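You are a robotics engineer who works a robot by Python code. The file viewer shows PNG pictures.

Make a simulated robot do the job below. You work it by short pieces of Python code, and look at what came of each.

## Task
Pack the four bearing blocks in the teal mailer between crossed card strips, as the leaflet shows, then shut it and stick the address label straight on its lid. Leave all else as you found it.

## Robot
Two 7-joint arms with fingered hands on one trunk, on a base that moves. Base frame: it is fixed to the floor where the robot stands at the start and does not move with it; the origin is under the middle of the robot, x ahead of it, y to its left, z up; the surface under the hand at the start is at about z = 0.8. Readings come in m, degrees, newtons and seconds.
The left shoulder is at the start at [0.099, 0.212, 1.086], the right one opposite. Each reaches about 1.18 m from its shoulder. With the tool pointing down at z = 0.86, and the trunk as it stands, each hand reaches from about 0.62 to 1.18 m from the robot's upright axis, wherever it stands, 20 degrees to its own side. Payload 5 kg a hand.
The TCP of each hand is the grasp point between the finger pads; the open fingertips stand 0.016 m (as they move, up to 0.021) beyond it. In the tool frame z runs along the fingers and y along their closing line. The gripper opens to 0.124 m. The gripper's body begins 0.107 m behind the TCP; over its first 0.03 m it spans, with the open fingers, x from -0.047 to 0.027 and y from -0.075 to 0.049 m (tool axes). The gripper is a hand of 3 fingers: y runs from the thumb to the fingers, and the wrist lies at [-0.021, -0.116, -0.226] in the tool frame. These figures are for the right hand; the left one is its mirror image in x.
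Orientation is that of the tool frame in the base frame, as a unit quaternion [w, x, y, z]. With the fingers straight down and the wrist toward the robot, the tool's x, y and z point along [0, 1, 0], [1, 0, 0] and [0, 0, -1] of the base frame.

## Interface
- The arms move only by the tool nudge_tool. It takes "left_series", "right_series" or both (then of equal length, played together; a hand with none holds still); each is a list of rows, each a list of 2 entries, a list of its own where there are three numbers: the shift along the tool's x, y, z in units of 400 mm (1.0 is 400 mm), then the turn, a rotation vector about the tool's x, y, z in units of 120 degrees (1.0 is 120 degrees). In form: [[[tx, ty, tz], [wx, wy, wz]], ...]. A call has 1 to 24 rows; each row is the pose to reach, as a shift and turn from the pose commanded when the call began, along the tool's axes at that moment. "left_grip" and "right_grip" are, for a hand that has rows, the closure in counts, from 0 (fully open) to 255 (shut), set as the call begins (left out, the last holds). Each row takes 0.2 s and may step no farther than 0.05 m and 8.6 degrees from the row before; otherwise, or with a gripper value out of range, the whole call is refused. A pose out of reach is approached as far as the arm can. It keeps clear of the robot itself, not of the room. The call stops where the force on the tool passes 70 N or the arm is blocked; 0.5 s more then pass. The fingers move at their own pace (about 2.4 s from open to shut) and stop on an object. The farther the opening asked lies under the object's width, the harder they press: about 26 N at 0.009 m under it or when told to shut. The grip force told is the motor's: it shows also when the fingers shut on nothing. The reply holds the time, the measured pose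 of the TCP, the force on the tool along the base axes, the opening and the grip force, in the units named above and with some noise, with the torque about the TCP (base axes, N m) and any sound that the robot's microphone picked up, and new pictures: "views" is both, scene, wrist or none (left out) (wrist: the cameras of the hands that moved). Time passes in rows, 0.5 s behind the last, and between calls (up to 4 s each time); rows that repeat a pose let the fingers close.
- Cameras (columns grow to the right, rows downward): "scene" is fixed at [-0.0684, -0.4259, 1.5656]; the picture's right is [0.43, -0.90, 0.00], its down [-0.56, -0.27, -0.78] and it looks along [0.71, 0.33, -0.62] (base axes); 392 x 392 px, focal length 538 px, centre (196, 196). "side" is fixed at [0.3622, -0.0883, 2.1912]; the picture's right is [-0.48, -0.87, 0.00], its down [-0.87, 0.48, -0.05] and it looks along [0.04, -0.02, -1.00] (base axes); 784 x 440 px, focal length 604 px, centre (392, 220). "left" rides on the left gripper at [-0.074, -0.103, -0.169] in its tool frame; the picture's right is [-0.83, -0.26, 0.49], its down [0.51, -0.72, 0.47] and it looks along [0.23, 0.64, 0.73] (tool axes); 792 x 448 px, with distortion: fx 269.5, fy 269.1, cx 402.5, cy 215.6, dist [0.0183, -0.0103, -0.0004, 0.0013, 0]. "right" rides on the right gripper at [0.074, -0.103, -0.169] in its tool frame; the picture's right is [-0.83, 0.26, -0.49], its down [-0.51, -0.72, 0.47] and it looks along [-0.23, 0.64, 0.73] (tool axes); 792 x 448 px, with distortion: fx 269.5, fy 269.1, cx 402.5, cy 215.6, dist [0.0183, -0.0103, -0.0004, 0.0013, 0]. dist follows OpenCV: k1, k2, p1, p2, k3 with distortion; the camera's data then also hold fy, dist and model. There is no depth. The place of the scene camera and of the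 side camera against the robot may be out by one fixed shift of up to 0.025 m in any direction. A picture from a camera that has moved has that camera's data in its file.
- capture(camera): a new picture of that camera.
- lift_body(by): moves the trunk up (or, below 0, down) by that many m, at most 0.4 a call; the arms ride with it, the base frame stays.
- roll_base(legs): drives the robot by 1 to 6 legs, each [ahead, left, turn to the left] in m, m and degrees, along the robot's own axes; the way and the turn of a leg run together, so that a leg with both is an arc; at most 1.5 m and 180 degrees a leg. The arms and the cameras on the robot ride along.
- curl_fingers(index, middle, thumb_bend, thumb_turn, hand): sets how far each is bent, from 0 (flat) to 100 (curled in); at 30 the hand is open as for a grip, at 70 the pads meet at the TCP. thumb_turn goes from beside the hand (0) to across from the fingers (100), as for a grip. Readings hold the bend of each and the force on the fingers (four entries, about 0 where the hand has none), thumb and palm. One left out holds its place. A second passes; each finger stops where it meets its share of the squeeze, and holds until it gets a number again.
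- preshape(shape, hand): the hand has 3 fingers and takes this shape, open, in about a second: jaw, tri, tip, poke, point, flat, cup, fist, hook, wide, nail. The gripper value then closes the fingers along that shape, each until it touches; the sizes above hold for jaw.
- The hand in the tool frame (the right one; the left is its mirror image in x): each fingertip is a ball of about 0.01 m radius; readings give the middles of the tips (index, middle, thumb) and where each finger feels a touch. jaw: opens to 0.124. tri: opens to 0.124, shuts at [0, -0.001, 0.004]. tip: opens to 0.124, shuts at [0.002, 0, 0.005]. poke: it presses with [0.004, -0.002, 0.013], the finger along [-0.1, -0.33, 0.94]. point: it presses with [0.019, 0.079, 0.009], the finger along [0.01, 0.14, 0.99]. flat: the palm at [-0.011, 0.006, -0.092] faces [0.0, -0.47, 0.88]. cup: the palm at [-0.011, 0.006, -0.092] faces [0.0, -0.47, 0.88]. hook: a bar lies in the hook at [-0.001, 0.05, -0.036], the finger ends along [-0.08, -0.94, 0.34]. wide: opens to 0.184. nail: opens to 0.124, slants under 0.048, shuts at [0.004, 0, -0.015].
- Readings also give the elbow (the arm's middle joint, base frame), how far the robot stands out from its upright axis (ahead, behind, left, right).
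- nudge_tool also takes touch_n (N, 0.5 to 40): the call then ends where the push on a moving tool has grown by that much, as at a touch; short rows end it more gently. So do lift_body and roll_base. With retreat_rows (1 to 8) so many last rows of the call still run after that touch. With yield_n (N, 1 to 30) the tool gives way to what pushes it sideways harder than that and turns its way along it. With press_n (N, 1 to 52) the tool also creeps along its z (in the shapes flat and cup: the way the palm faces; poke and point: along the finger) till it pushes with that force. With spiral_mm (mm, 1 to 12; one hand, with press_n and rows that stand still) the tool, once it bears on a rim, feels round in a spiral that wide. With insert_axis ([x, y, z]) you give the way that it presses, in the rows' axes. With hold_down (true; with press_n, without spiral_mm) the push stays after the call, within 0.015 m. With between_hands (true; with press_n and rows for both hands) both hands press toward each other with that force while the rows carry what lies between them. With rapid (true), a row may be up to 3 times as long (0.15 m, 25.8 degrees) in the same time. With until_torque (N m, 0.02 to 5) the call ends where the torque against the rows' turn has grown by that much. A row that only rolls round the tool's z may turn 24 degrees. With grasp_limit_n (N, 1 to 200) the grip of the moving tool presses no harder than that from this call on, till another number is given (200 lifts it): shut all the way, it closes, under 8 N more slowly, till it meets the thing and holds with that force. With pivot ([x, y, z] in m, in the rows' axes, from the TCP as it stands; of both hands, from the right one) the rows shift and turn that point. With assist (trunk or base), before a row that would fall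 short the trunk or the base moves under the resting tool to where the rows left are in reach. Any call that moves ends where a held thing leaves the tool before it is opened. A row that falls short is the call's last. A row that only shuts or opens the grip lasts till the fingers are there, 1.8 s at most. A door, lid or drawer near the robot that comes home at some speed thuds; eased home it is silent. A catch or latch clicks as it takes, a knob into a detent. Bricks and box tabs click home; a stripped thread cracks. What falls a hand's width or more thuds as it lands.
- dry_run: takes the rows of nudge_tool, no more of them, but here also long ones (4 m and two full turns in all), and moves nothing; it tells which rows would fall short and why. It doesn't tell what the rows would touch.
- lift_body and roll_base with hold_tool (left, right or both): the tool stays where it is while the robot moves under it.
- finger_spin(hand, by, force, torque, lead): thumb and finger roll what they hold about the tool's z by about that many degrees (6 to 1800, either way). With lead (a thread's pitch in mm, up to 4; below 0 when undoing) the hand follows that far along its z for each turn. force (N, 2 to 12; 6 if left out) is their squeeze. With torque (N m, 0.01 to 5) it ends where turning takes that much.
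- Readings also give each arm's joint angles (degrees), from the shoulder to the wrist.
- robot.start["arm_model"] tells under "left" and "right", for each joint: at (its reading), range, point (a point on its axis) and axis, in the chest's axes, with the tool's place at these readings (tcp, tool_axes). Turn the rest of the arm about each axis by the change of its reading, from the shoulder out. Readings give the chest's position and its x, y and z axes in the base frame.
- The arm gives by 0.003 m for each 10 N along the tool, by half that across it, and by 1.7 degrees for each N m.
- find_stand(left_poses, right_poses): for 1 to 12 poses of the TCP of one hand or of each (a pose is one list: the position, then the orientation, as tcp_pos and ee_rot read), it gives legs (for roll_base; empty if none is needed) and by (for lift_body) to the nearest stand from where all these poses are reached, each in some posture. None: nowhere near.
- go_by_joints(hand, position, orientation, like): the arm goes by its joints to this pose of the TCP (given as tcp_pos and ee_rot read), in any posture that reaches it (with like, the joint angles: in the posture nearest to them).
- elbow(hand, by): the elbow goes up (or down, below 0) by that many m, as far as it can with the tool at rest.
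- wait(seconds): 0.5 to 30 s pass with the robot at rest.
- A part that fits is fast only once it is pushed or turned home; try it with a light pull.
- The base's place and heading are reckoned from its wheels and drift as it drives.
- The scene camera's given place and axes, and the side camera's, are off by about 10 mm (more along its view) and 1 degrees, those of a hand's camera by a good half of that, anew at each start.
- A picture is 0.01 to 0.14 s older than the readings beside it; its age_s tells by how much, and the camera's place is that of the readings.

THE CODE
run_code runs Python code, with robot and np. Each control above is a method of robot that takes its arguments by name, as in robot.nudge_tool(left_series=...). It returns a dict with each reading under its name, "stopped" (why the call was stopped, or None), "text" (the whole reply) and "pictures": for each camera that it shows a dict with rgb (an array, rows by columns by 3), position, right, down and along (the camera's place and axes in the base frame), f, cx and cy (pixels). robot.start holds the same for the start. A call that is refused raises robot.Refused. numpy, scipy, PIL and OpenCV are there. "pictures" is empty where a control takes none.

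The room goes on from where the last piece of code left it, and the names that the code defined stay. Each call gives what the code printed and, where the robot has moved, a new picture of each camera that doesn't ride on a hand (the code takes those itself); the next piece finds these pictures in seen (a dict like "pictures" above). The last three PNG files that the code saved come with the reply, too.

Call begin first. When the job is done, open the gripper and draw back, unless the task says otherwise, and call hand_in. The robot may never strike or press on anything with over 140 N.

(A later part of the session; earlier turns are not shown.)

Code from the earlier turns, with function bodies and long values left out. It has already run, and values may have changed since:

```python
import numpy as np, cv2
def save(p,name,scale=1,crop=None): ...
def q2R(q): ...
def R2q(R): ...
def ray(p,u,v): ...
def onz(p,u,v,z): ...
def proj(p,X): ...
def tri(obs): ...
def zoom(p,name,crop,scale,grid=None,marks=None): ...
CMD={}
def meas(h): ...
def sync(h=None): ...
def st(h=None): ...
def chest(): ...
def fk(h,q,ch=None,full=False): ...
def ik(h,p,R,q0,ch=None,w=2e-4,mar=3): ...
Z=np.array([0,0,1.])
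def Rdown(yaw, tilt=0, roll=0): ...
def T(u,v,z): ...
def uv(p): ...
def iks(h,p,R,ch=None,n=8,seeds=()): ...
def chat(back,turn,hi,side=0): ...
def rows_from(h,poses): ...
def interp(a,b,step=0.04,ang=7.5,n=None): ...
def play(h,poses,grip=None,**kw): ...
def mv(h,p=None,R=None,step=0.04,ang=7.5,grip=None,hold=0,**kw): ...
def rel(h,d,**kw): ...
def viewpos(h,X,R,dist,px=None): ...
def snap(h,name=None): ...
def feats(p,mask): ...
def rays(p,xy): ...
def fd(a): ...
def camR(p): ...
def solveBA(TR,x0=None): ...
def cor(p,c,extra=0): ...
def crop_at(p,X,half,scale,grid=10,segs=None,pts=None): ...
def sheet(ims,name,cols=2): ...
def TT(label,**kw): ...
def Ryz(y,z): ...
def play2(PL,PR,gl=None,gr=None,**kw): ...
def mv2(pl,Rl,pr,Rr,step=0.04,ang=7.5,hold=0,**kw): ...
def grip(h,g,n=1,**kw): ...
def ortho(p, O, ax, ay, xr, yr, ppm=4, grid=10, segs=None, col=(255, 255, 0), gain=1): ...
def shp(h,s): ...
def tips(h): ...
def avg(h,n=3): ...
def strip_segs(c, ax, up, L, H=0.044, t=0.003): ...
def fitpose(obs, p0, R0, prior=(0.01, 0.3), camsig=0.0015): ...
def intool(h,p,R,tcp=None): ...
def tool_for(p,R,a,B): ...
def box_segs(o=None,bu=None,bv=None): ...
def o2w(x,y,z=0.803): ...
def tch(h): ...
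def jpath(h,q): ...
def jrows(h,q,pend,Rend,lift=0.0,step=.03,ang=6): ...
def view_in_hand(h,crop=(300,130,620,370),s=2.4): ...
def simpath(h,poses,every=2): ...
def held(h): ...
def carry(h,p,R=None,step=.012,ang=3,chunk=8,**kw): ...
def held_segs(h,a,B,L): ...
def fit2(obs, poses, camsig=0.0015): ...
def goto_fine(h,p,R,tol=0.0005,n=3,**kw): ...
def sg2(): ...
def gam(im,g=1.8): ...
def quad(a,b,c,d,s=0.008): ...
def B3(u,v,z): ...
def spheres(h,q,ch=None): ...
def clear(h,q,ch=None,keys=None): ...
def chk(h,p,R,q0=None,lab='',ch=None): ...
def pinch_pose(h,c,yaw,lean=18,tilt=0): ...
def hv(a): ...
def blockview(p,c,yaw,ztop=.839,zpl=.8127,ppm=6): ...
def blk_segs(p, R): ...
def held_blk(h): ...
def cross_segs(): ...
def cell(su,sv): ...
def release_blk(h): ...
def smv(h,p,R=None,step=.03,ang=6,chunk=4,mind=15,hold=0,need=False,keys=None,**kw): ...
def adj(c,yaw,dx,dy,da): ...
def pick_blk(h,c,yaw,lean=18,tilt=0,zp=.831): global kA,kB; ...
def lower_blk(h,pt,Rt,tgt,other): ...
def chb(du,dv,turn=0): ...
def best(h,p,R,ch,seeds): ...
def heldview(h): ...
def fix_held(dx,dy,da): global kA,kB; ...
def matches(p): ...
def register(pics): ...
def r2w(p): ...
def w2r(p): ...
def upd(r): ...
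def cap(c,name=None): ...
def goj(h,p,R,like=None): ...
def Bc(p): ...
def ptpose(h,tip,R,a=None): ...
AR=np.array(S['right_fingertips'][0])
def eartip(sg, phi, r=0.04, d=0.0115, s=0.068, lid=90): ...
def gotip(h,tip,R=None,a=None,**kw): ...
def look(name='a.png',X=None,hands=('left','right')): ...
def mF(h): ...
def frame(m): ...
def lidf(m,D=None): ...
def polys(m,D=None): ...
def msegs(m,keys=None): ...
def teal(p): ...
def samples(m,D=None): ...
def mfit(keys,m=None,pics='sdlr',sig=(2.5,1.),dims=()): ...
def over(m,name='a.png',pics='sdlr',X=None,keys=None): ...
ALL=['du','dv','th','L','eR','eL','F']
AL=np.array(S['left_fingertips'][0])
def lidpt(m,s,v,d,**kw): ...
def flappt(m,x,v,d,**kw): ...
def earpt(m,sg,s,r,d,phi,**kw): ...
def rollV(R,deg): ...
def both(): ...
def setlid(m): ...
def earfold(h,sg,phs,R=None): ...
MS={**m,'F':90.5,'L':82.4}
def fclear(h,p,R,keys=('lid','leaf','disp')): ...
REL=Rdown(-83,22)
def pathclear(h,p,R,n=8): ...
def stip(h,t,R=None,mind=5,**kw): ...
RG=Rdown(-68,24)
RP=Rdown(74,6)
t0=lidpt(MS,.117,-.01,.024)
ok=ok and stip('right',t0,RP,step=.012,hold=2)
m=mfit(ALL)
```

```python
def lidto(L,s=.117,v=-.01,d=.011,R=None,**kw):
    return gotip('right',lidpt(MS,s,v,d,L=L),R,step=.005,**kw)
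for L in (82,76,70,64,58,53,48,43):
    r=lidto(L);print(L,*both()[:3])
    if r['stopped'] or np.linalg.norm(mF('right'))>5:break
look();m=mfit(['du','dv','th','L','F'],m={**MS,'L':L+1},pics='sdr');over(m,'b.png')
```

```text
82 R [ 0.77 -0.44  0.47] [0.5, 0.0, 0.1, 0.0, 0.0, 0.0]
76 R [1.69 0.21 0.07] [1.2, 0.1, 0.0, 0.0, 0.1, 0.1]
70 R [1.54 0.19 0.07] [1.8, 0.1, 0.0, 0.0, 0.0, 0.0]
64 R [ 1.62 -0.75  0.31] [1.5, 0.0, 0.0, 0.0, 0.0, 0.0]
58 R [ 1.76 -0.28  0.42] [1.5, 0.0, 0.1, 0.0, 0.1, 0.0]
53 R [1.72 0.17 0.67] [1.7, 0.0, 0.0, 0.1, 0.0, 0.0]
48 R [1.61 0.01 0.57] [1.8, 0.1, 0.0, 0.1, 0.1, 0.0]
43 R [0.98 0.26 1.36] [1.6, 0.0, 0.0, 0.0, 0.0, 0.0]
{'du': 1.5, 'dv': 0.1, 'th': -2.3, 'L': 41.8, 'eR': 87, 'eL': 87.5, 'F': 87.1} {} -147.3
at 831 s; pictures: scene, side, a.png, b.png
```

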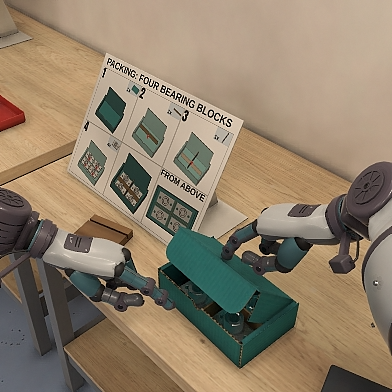

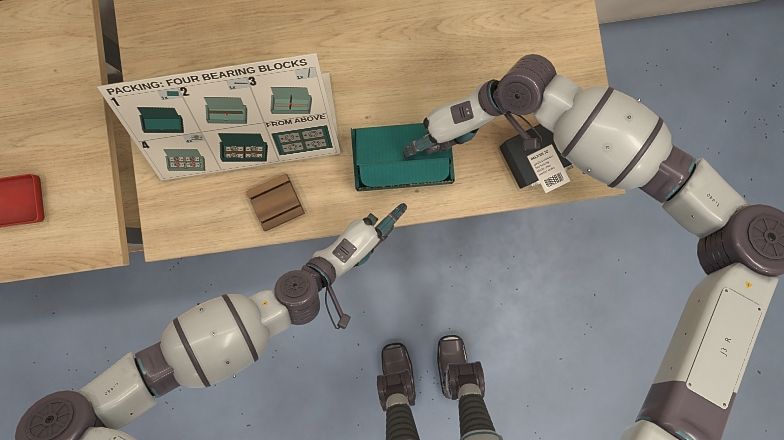

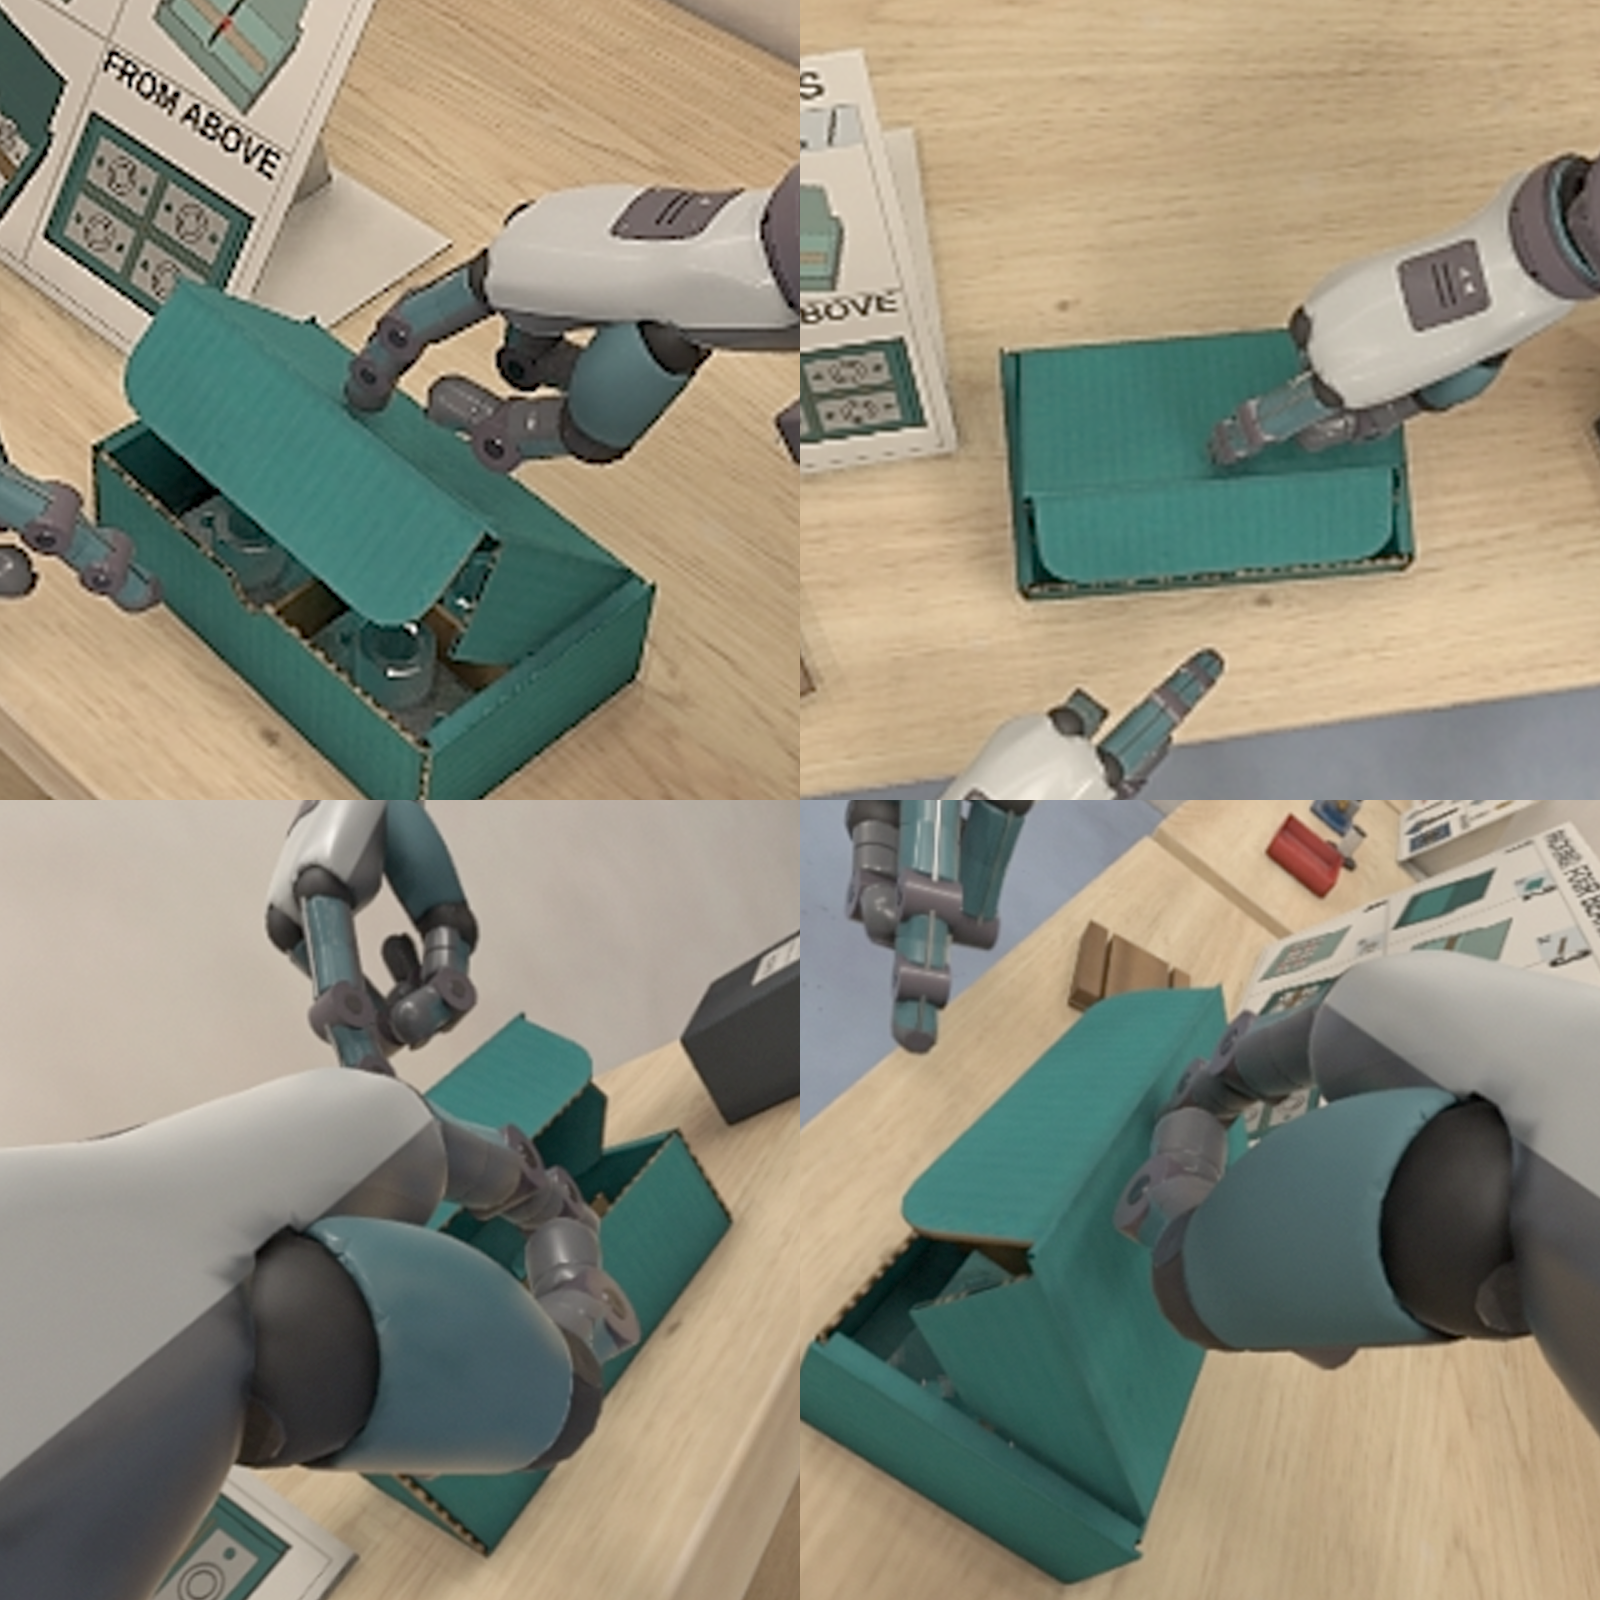

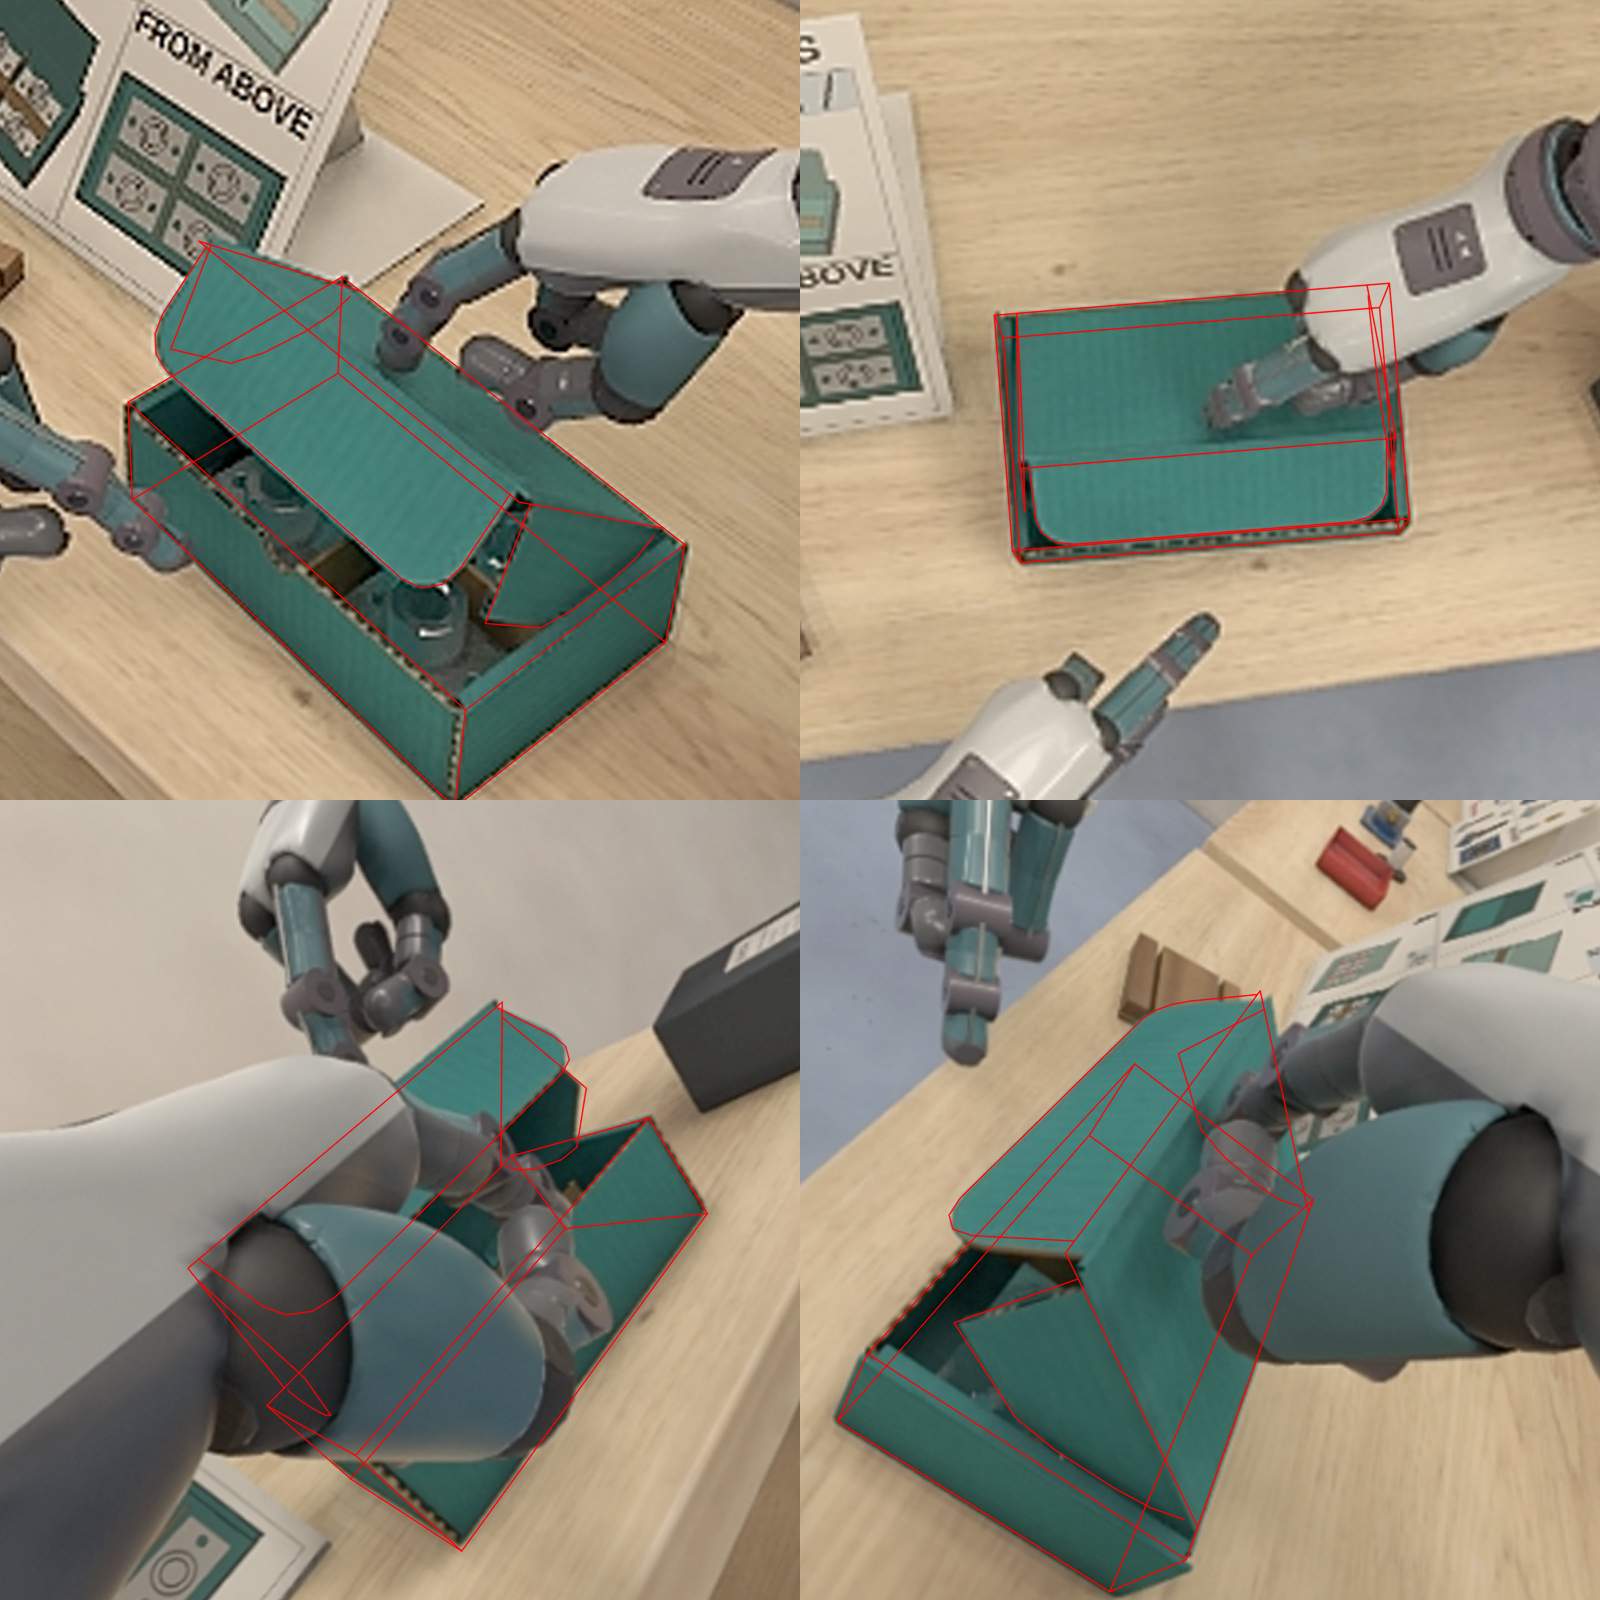

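```python
for L in (40,37,34,31):
    r=lidto(L);print(L,*both()[:3])
    if r['stopped'] or np.linalg.norm(mF('right'))>4:break
look();m=mfit(['du','dv','th','L','F'],m={**MS,'L':L},pics='sdr');over(m,'b.png')
```

```text
40 R [1.21 0.24 1.41] [1.5, 0.1, 0.0, 0.0, 0.0, 0.1]
37 R [1.45 0.17 1.19] [1.7, 0.0, 0.1, 0.0, 0.1, 0.1]
34 R [ 0.68 -0.12  1.07] [1.0, 0.0, 0.0, 0.1, 0.0, 0.1]
31 R [1.33 0.17 0.85] [1.5, 0.0, 0.0, 0.1, 0.0, 0.0]
{'du': 0.8, 'dv': 0.6, 'th': -2.2, 'L': 30.6, 'eR': 87, 'eL': 87.5, 'F': 85.8} {} -142.0
at 836 s; pictures: scene, side, a.png, b.png
```

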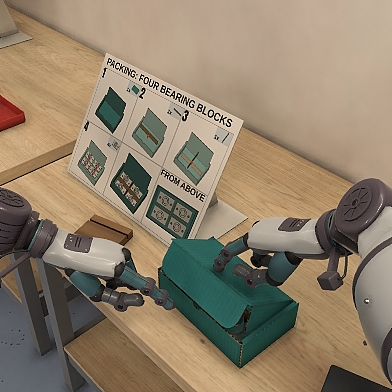

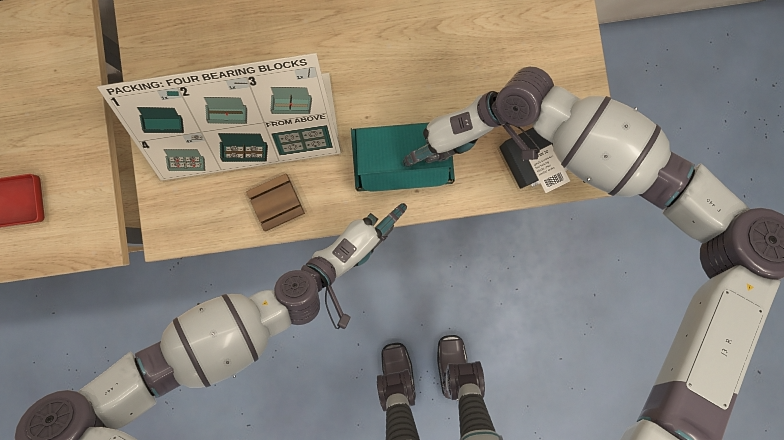

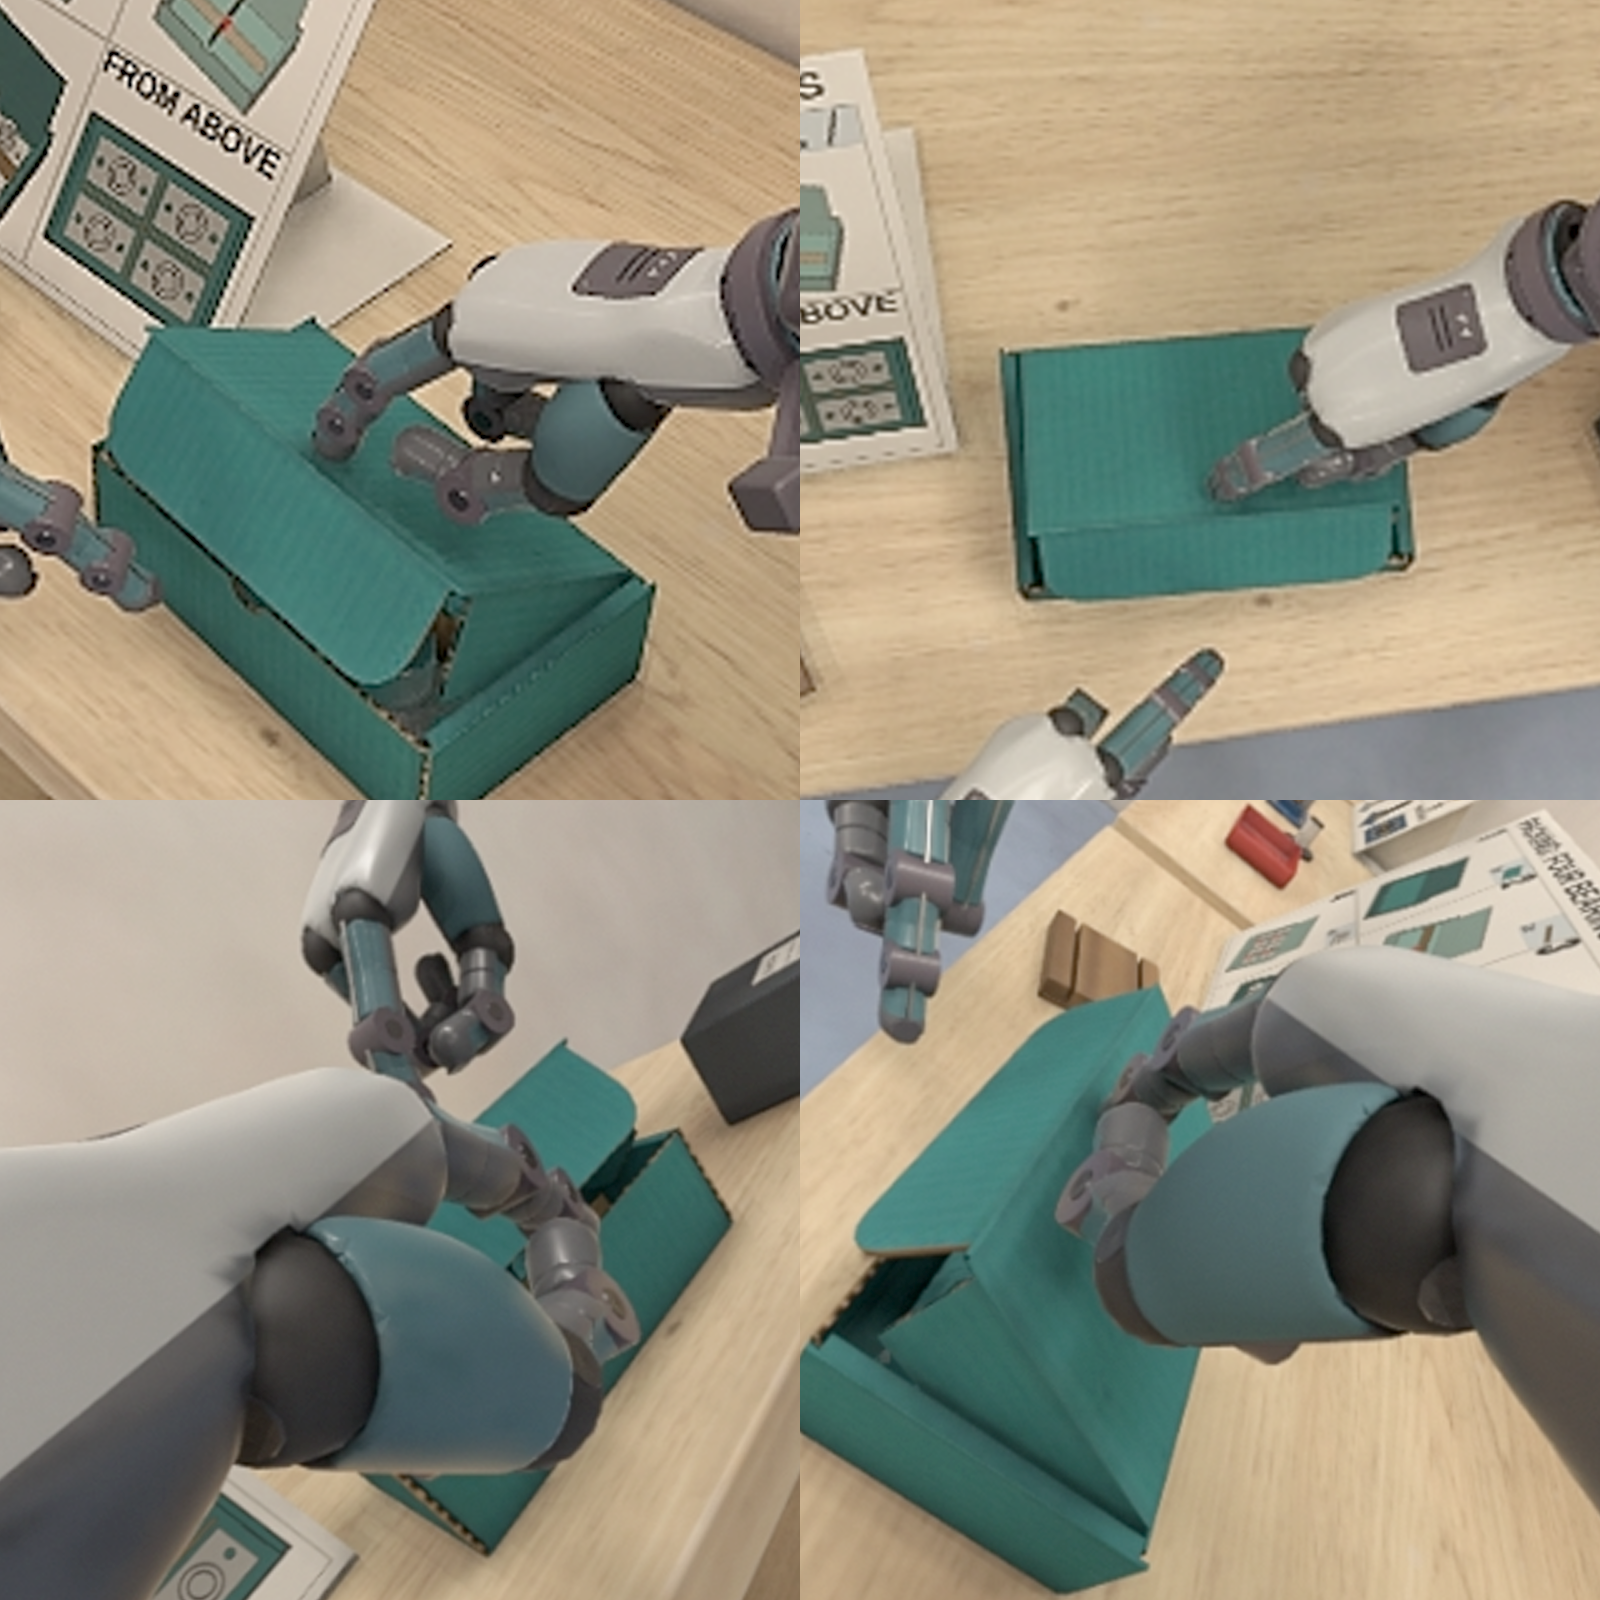

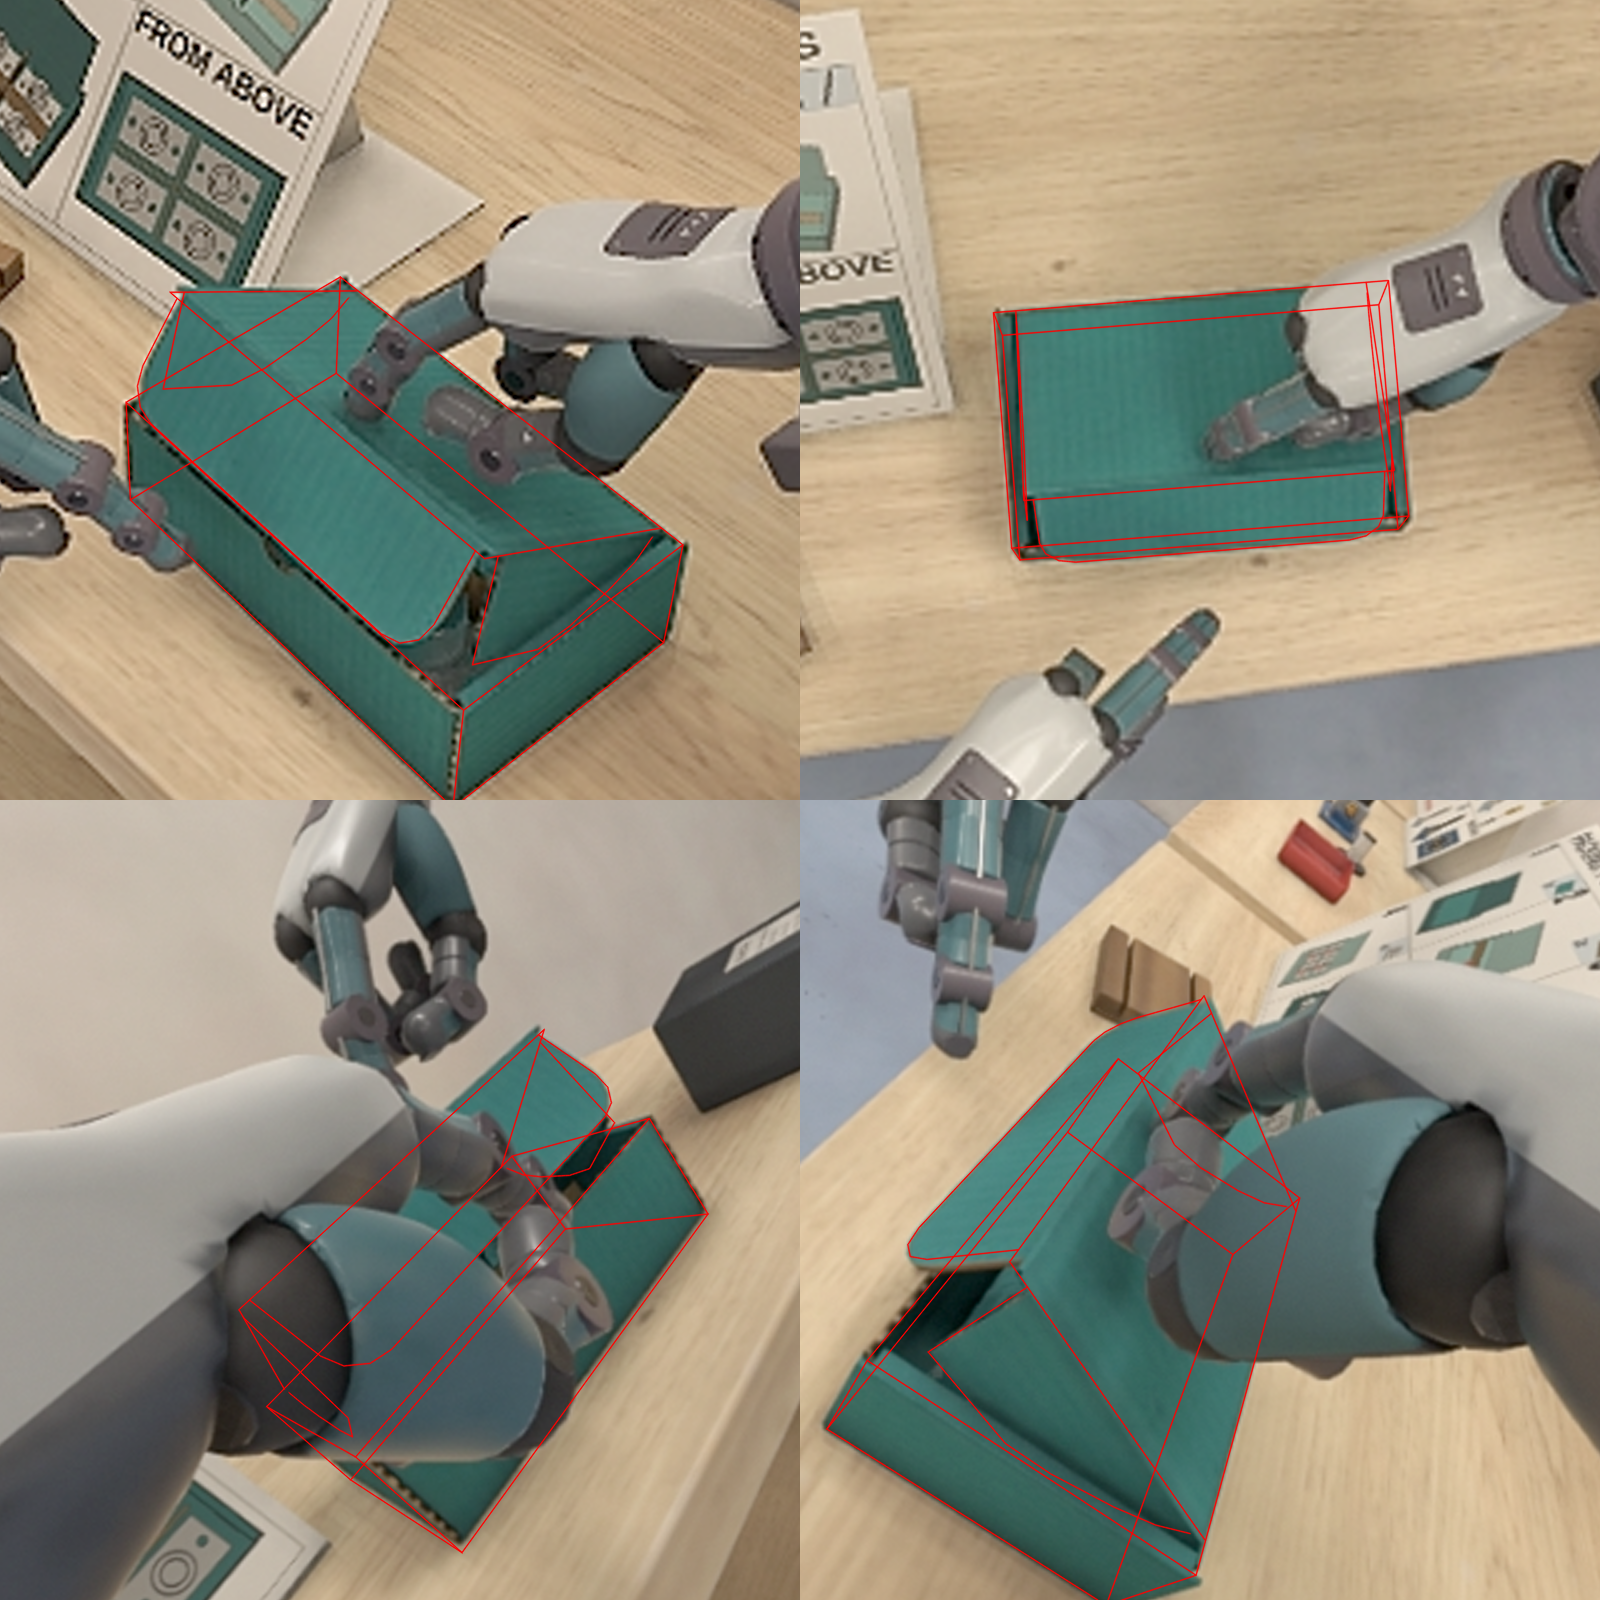

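```python
MS.update(L=30.6,F=86,du=1.0,dv=.4);setlid(MS)
t=flappt(MS,.034,0.0,.022);print(Bc(t),fclear('left',t-RG@AL,RG))
gotip('left',t,step=.008)
for F in (86,93,100,106):
    t=flappt(MS,.034,0.0,.009,F=F);r=gotip('left',t,step=.003);print(F,Bc(t),*both())
    if r['stopped'] or np.linalg.norm(mF('left'))>6:break
look();m=mfit(['du','dv','th','L','F'],m={**MS,'F':103},pics='sdr');over(m,'b.png')
```

```text
[-0.0846  0.0036  0.9175] {'lid': (12, 'itip'), 'leaf': (179, 'mpip'), 'disp': (238, 'itip')}
86 [-0.074   0.0032  0.9101] R [0.28 0.18 0.08] [0.5, 0.1, 0.0, 0.0, 0.0, 0.0] L [-0.59  0.08  0.88] [0.7, 0.0, 0.0, 0.0, 0.0, 0.0]
93 [-0.071   0.0031  0.907 ] R [ 0.24 -0.03  0.33] [1.0, 0.0, 0.1, 0.1, 0.1, 0.0] L [-1.09  0.48  0.81] [1.5, 0.0, 0.0, 0.0, 0.0, 0.1]
100 [-0.0676  0.003   0.9043] R [ 0.79 -0.02  0.39] [0.7, 0.0, 0.0, 0.0, 0.1, 0.0] L [-1.45  0.84  0.28] [1.9, 0.1, 0.1, 0.0, 0.1, 0.1]
106 [-0.0645  0.0029  0.9023] R [0.53 0.51 0.44] [0.4, 0.0, 0.1, 0.0, 0.0, 0.0] L [-2.2  -0.66  1.18] [2.6, 0.0, 0.0, 0.1, 0.0, 0.1]
{'du': 1.3, 'dv': 0.7, 'th': -2.2, 'L': 30.9, 'eR': 87, 'eL': 87.5, 'F': 102.4} {} -154.8
at 844 s; pictures: scene, side, a.png, b.png
```

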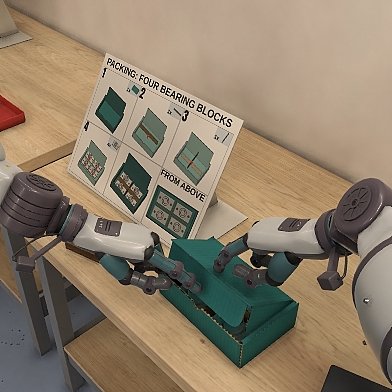

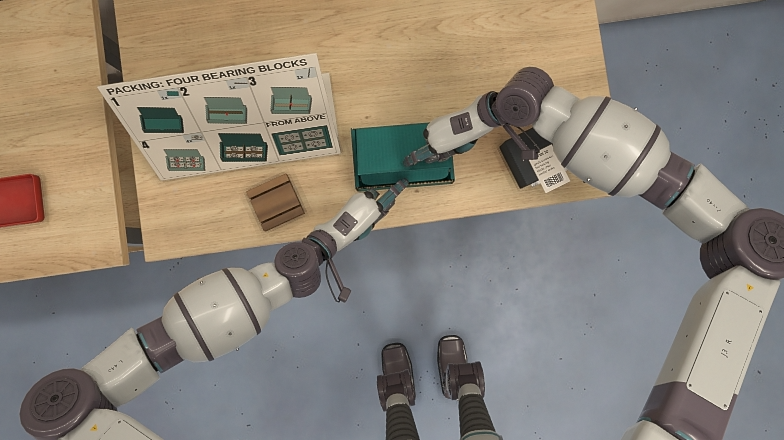

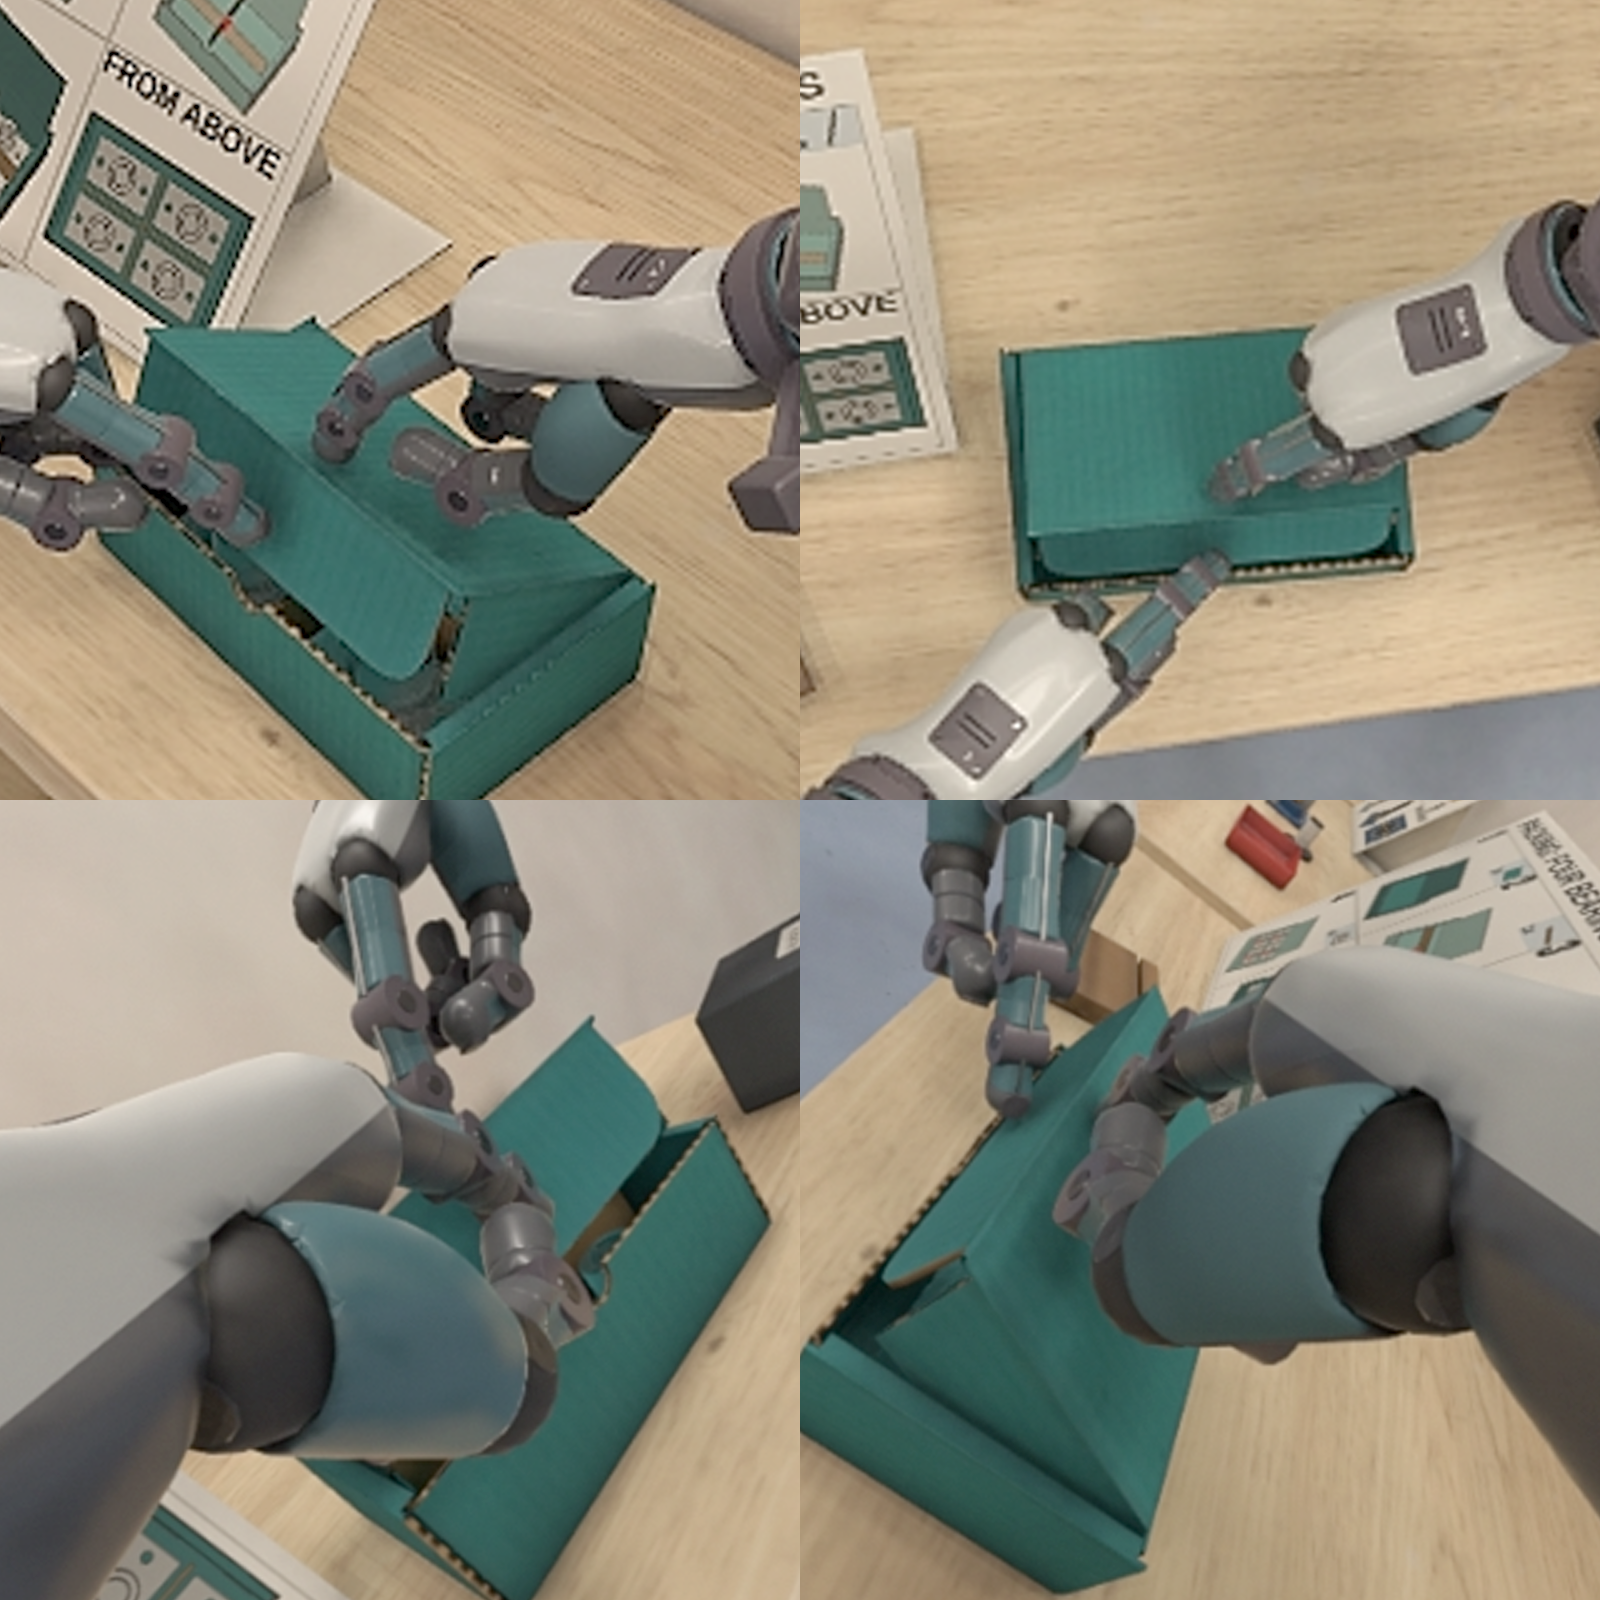

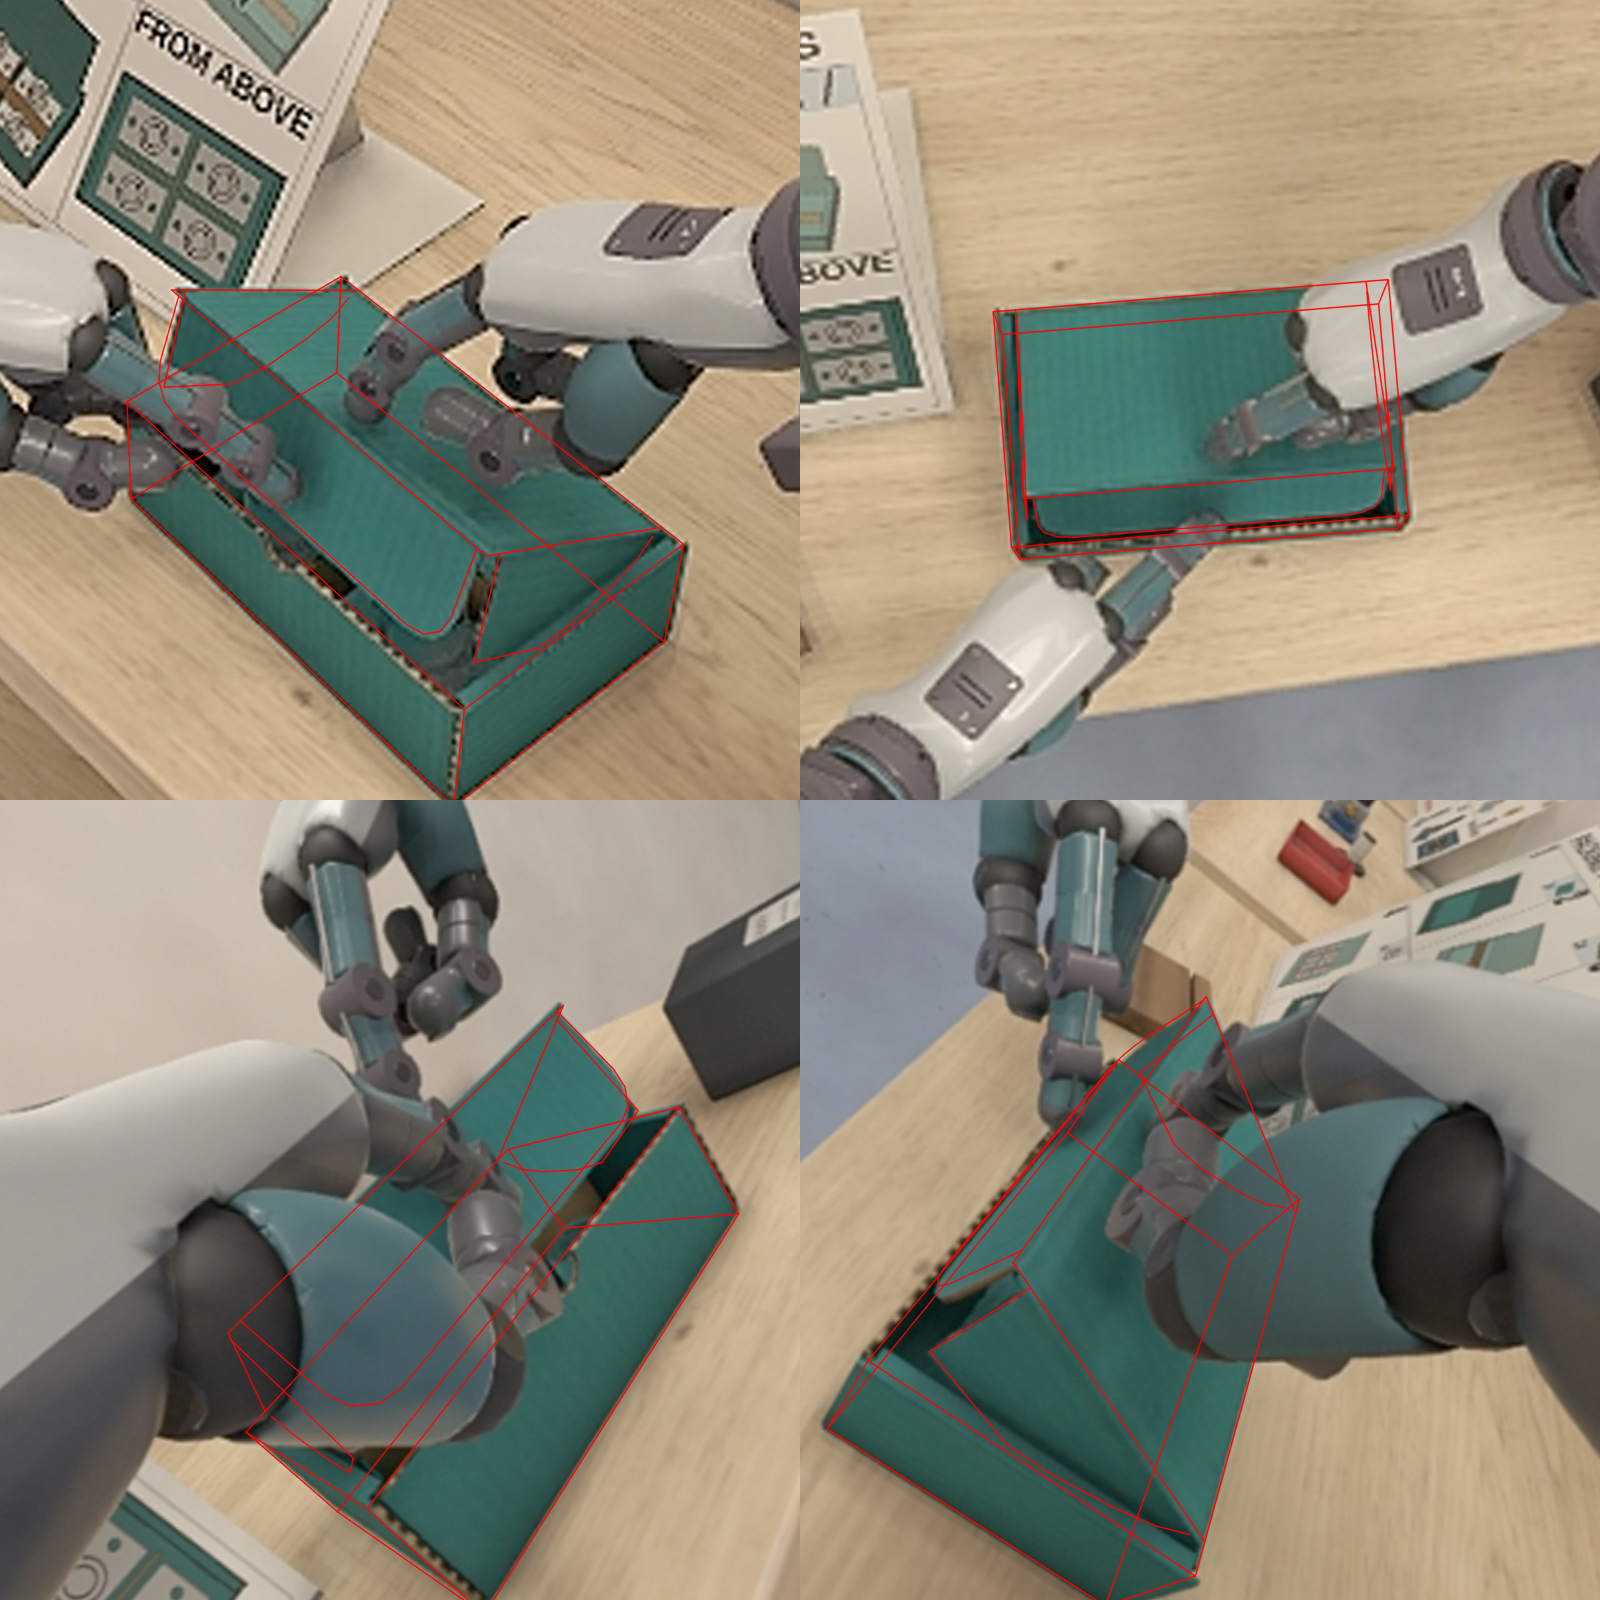

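```python
gotip('left',flappt(MS,.034,0.0,.009,F=112),step=.002);print(*both())
def bothto(L,F=112,x=.034):
    pl=flappt(MS,x,0.0,.009,F=F,L=L-.4)-CMD['left'][1]@AL;pr=lidpt(MS,.117,-.01,.011,L=L)-CMD['right'][1]@AR
    return mv2(pl,None,pr,None,step=.002)
for L in (28,25.5,23.5,21.5):
    r=bothto(L);print(L,*both())
    if r['stopped'] or np.linalg.norm(mF('right'))>4 or np.linalg.norm(mF('left'))>6:break
look();m=mfit(['du','dv','th','L','F'],m={**MS,'F':108,'L':L},pics='sdr')
```

```text
R [0.17 0.   0.24] [0.1, 0.0, 0.0, 0.0, 0.0, 0.0] L [-2.13 -0.55  1.44] [2.2, 0.1, 0.1, 0.0, 0.0, 0.0]
28 R [0.93 0.07 1.19] [1.4, 0.1, 0.1, 0.0, 0.1, 0.0] L [-2.8   0.85  0.07] [2.6, 0.1, 0.0, 0.0, 0.0, 0.0]
25.5 R [1.05 0.52 1.2 ] [1.5, 0.0, 0.0, 0.1, 0.0, 0.0] L [-2.37  0.43  0.24] [2.2, 0.0, 0.1, 0.0, 0.0, 0.0]
23.5 R [0.05 0.05 1.11] [1.1, 0.0, 0.0, 0.0, 0.0, 0.0] L [-2.99 -0.13  0.15] [2.8, 0.1, 0.0, 0.0, 0.0, 0.0]
21.5 R [0.49 0.06 0.53] [0.3, 0.0, 0.0, 0.0, 0.1, 0.0] L [-2.19 -0.68  0.93] [2.1, 0.0, 0.0, 0.0, 0.0, 0.0]
{'du': 1.6, 'dv': 0.7, 'th': -2.4, 'L': 22.5, 'eR': 87, 'eL': 87.5, 'F': 103.6} {} -166.5
at 852 s; pictures: scene, side, a.png
```

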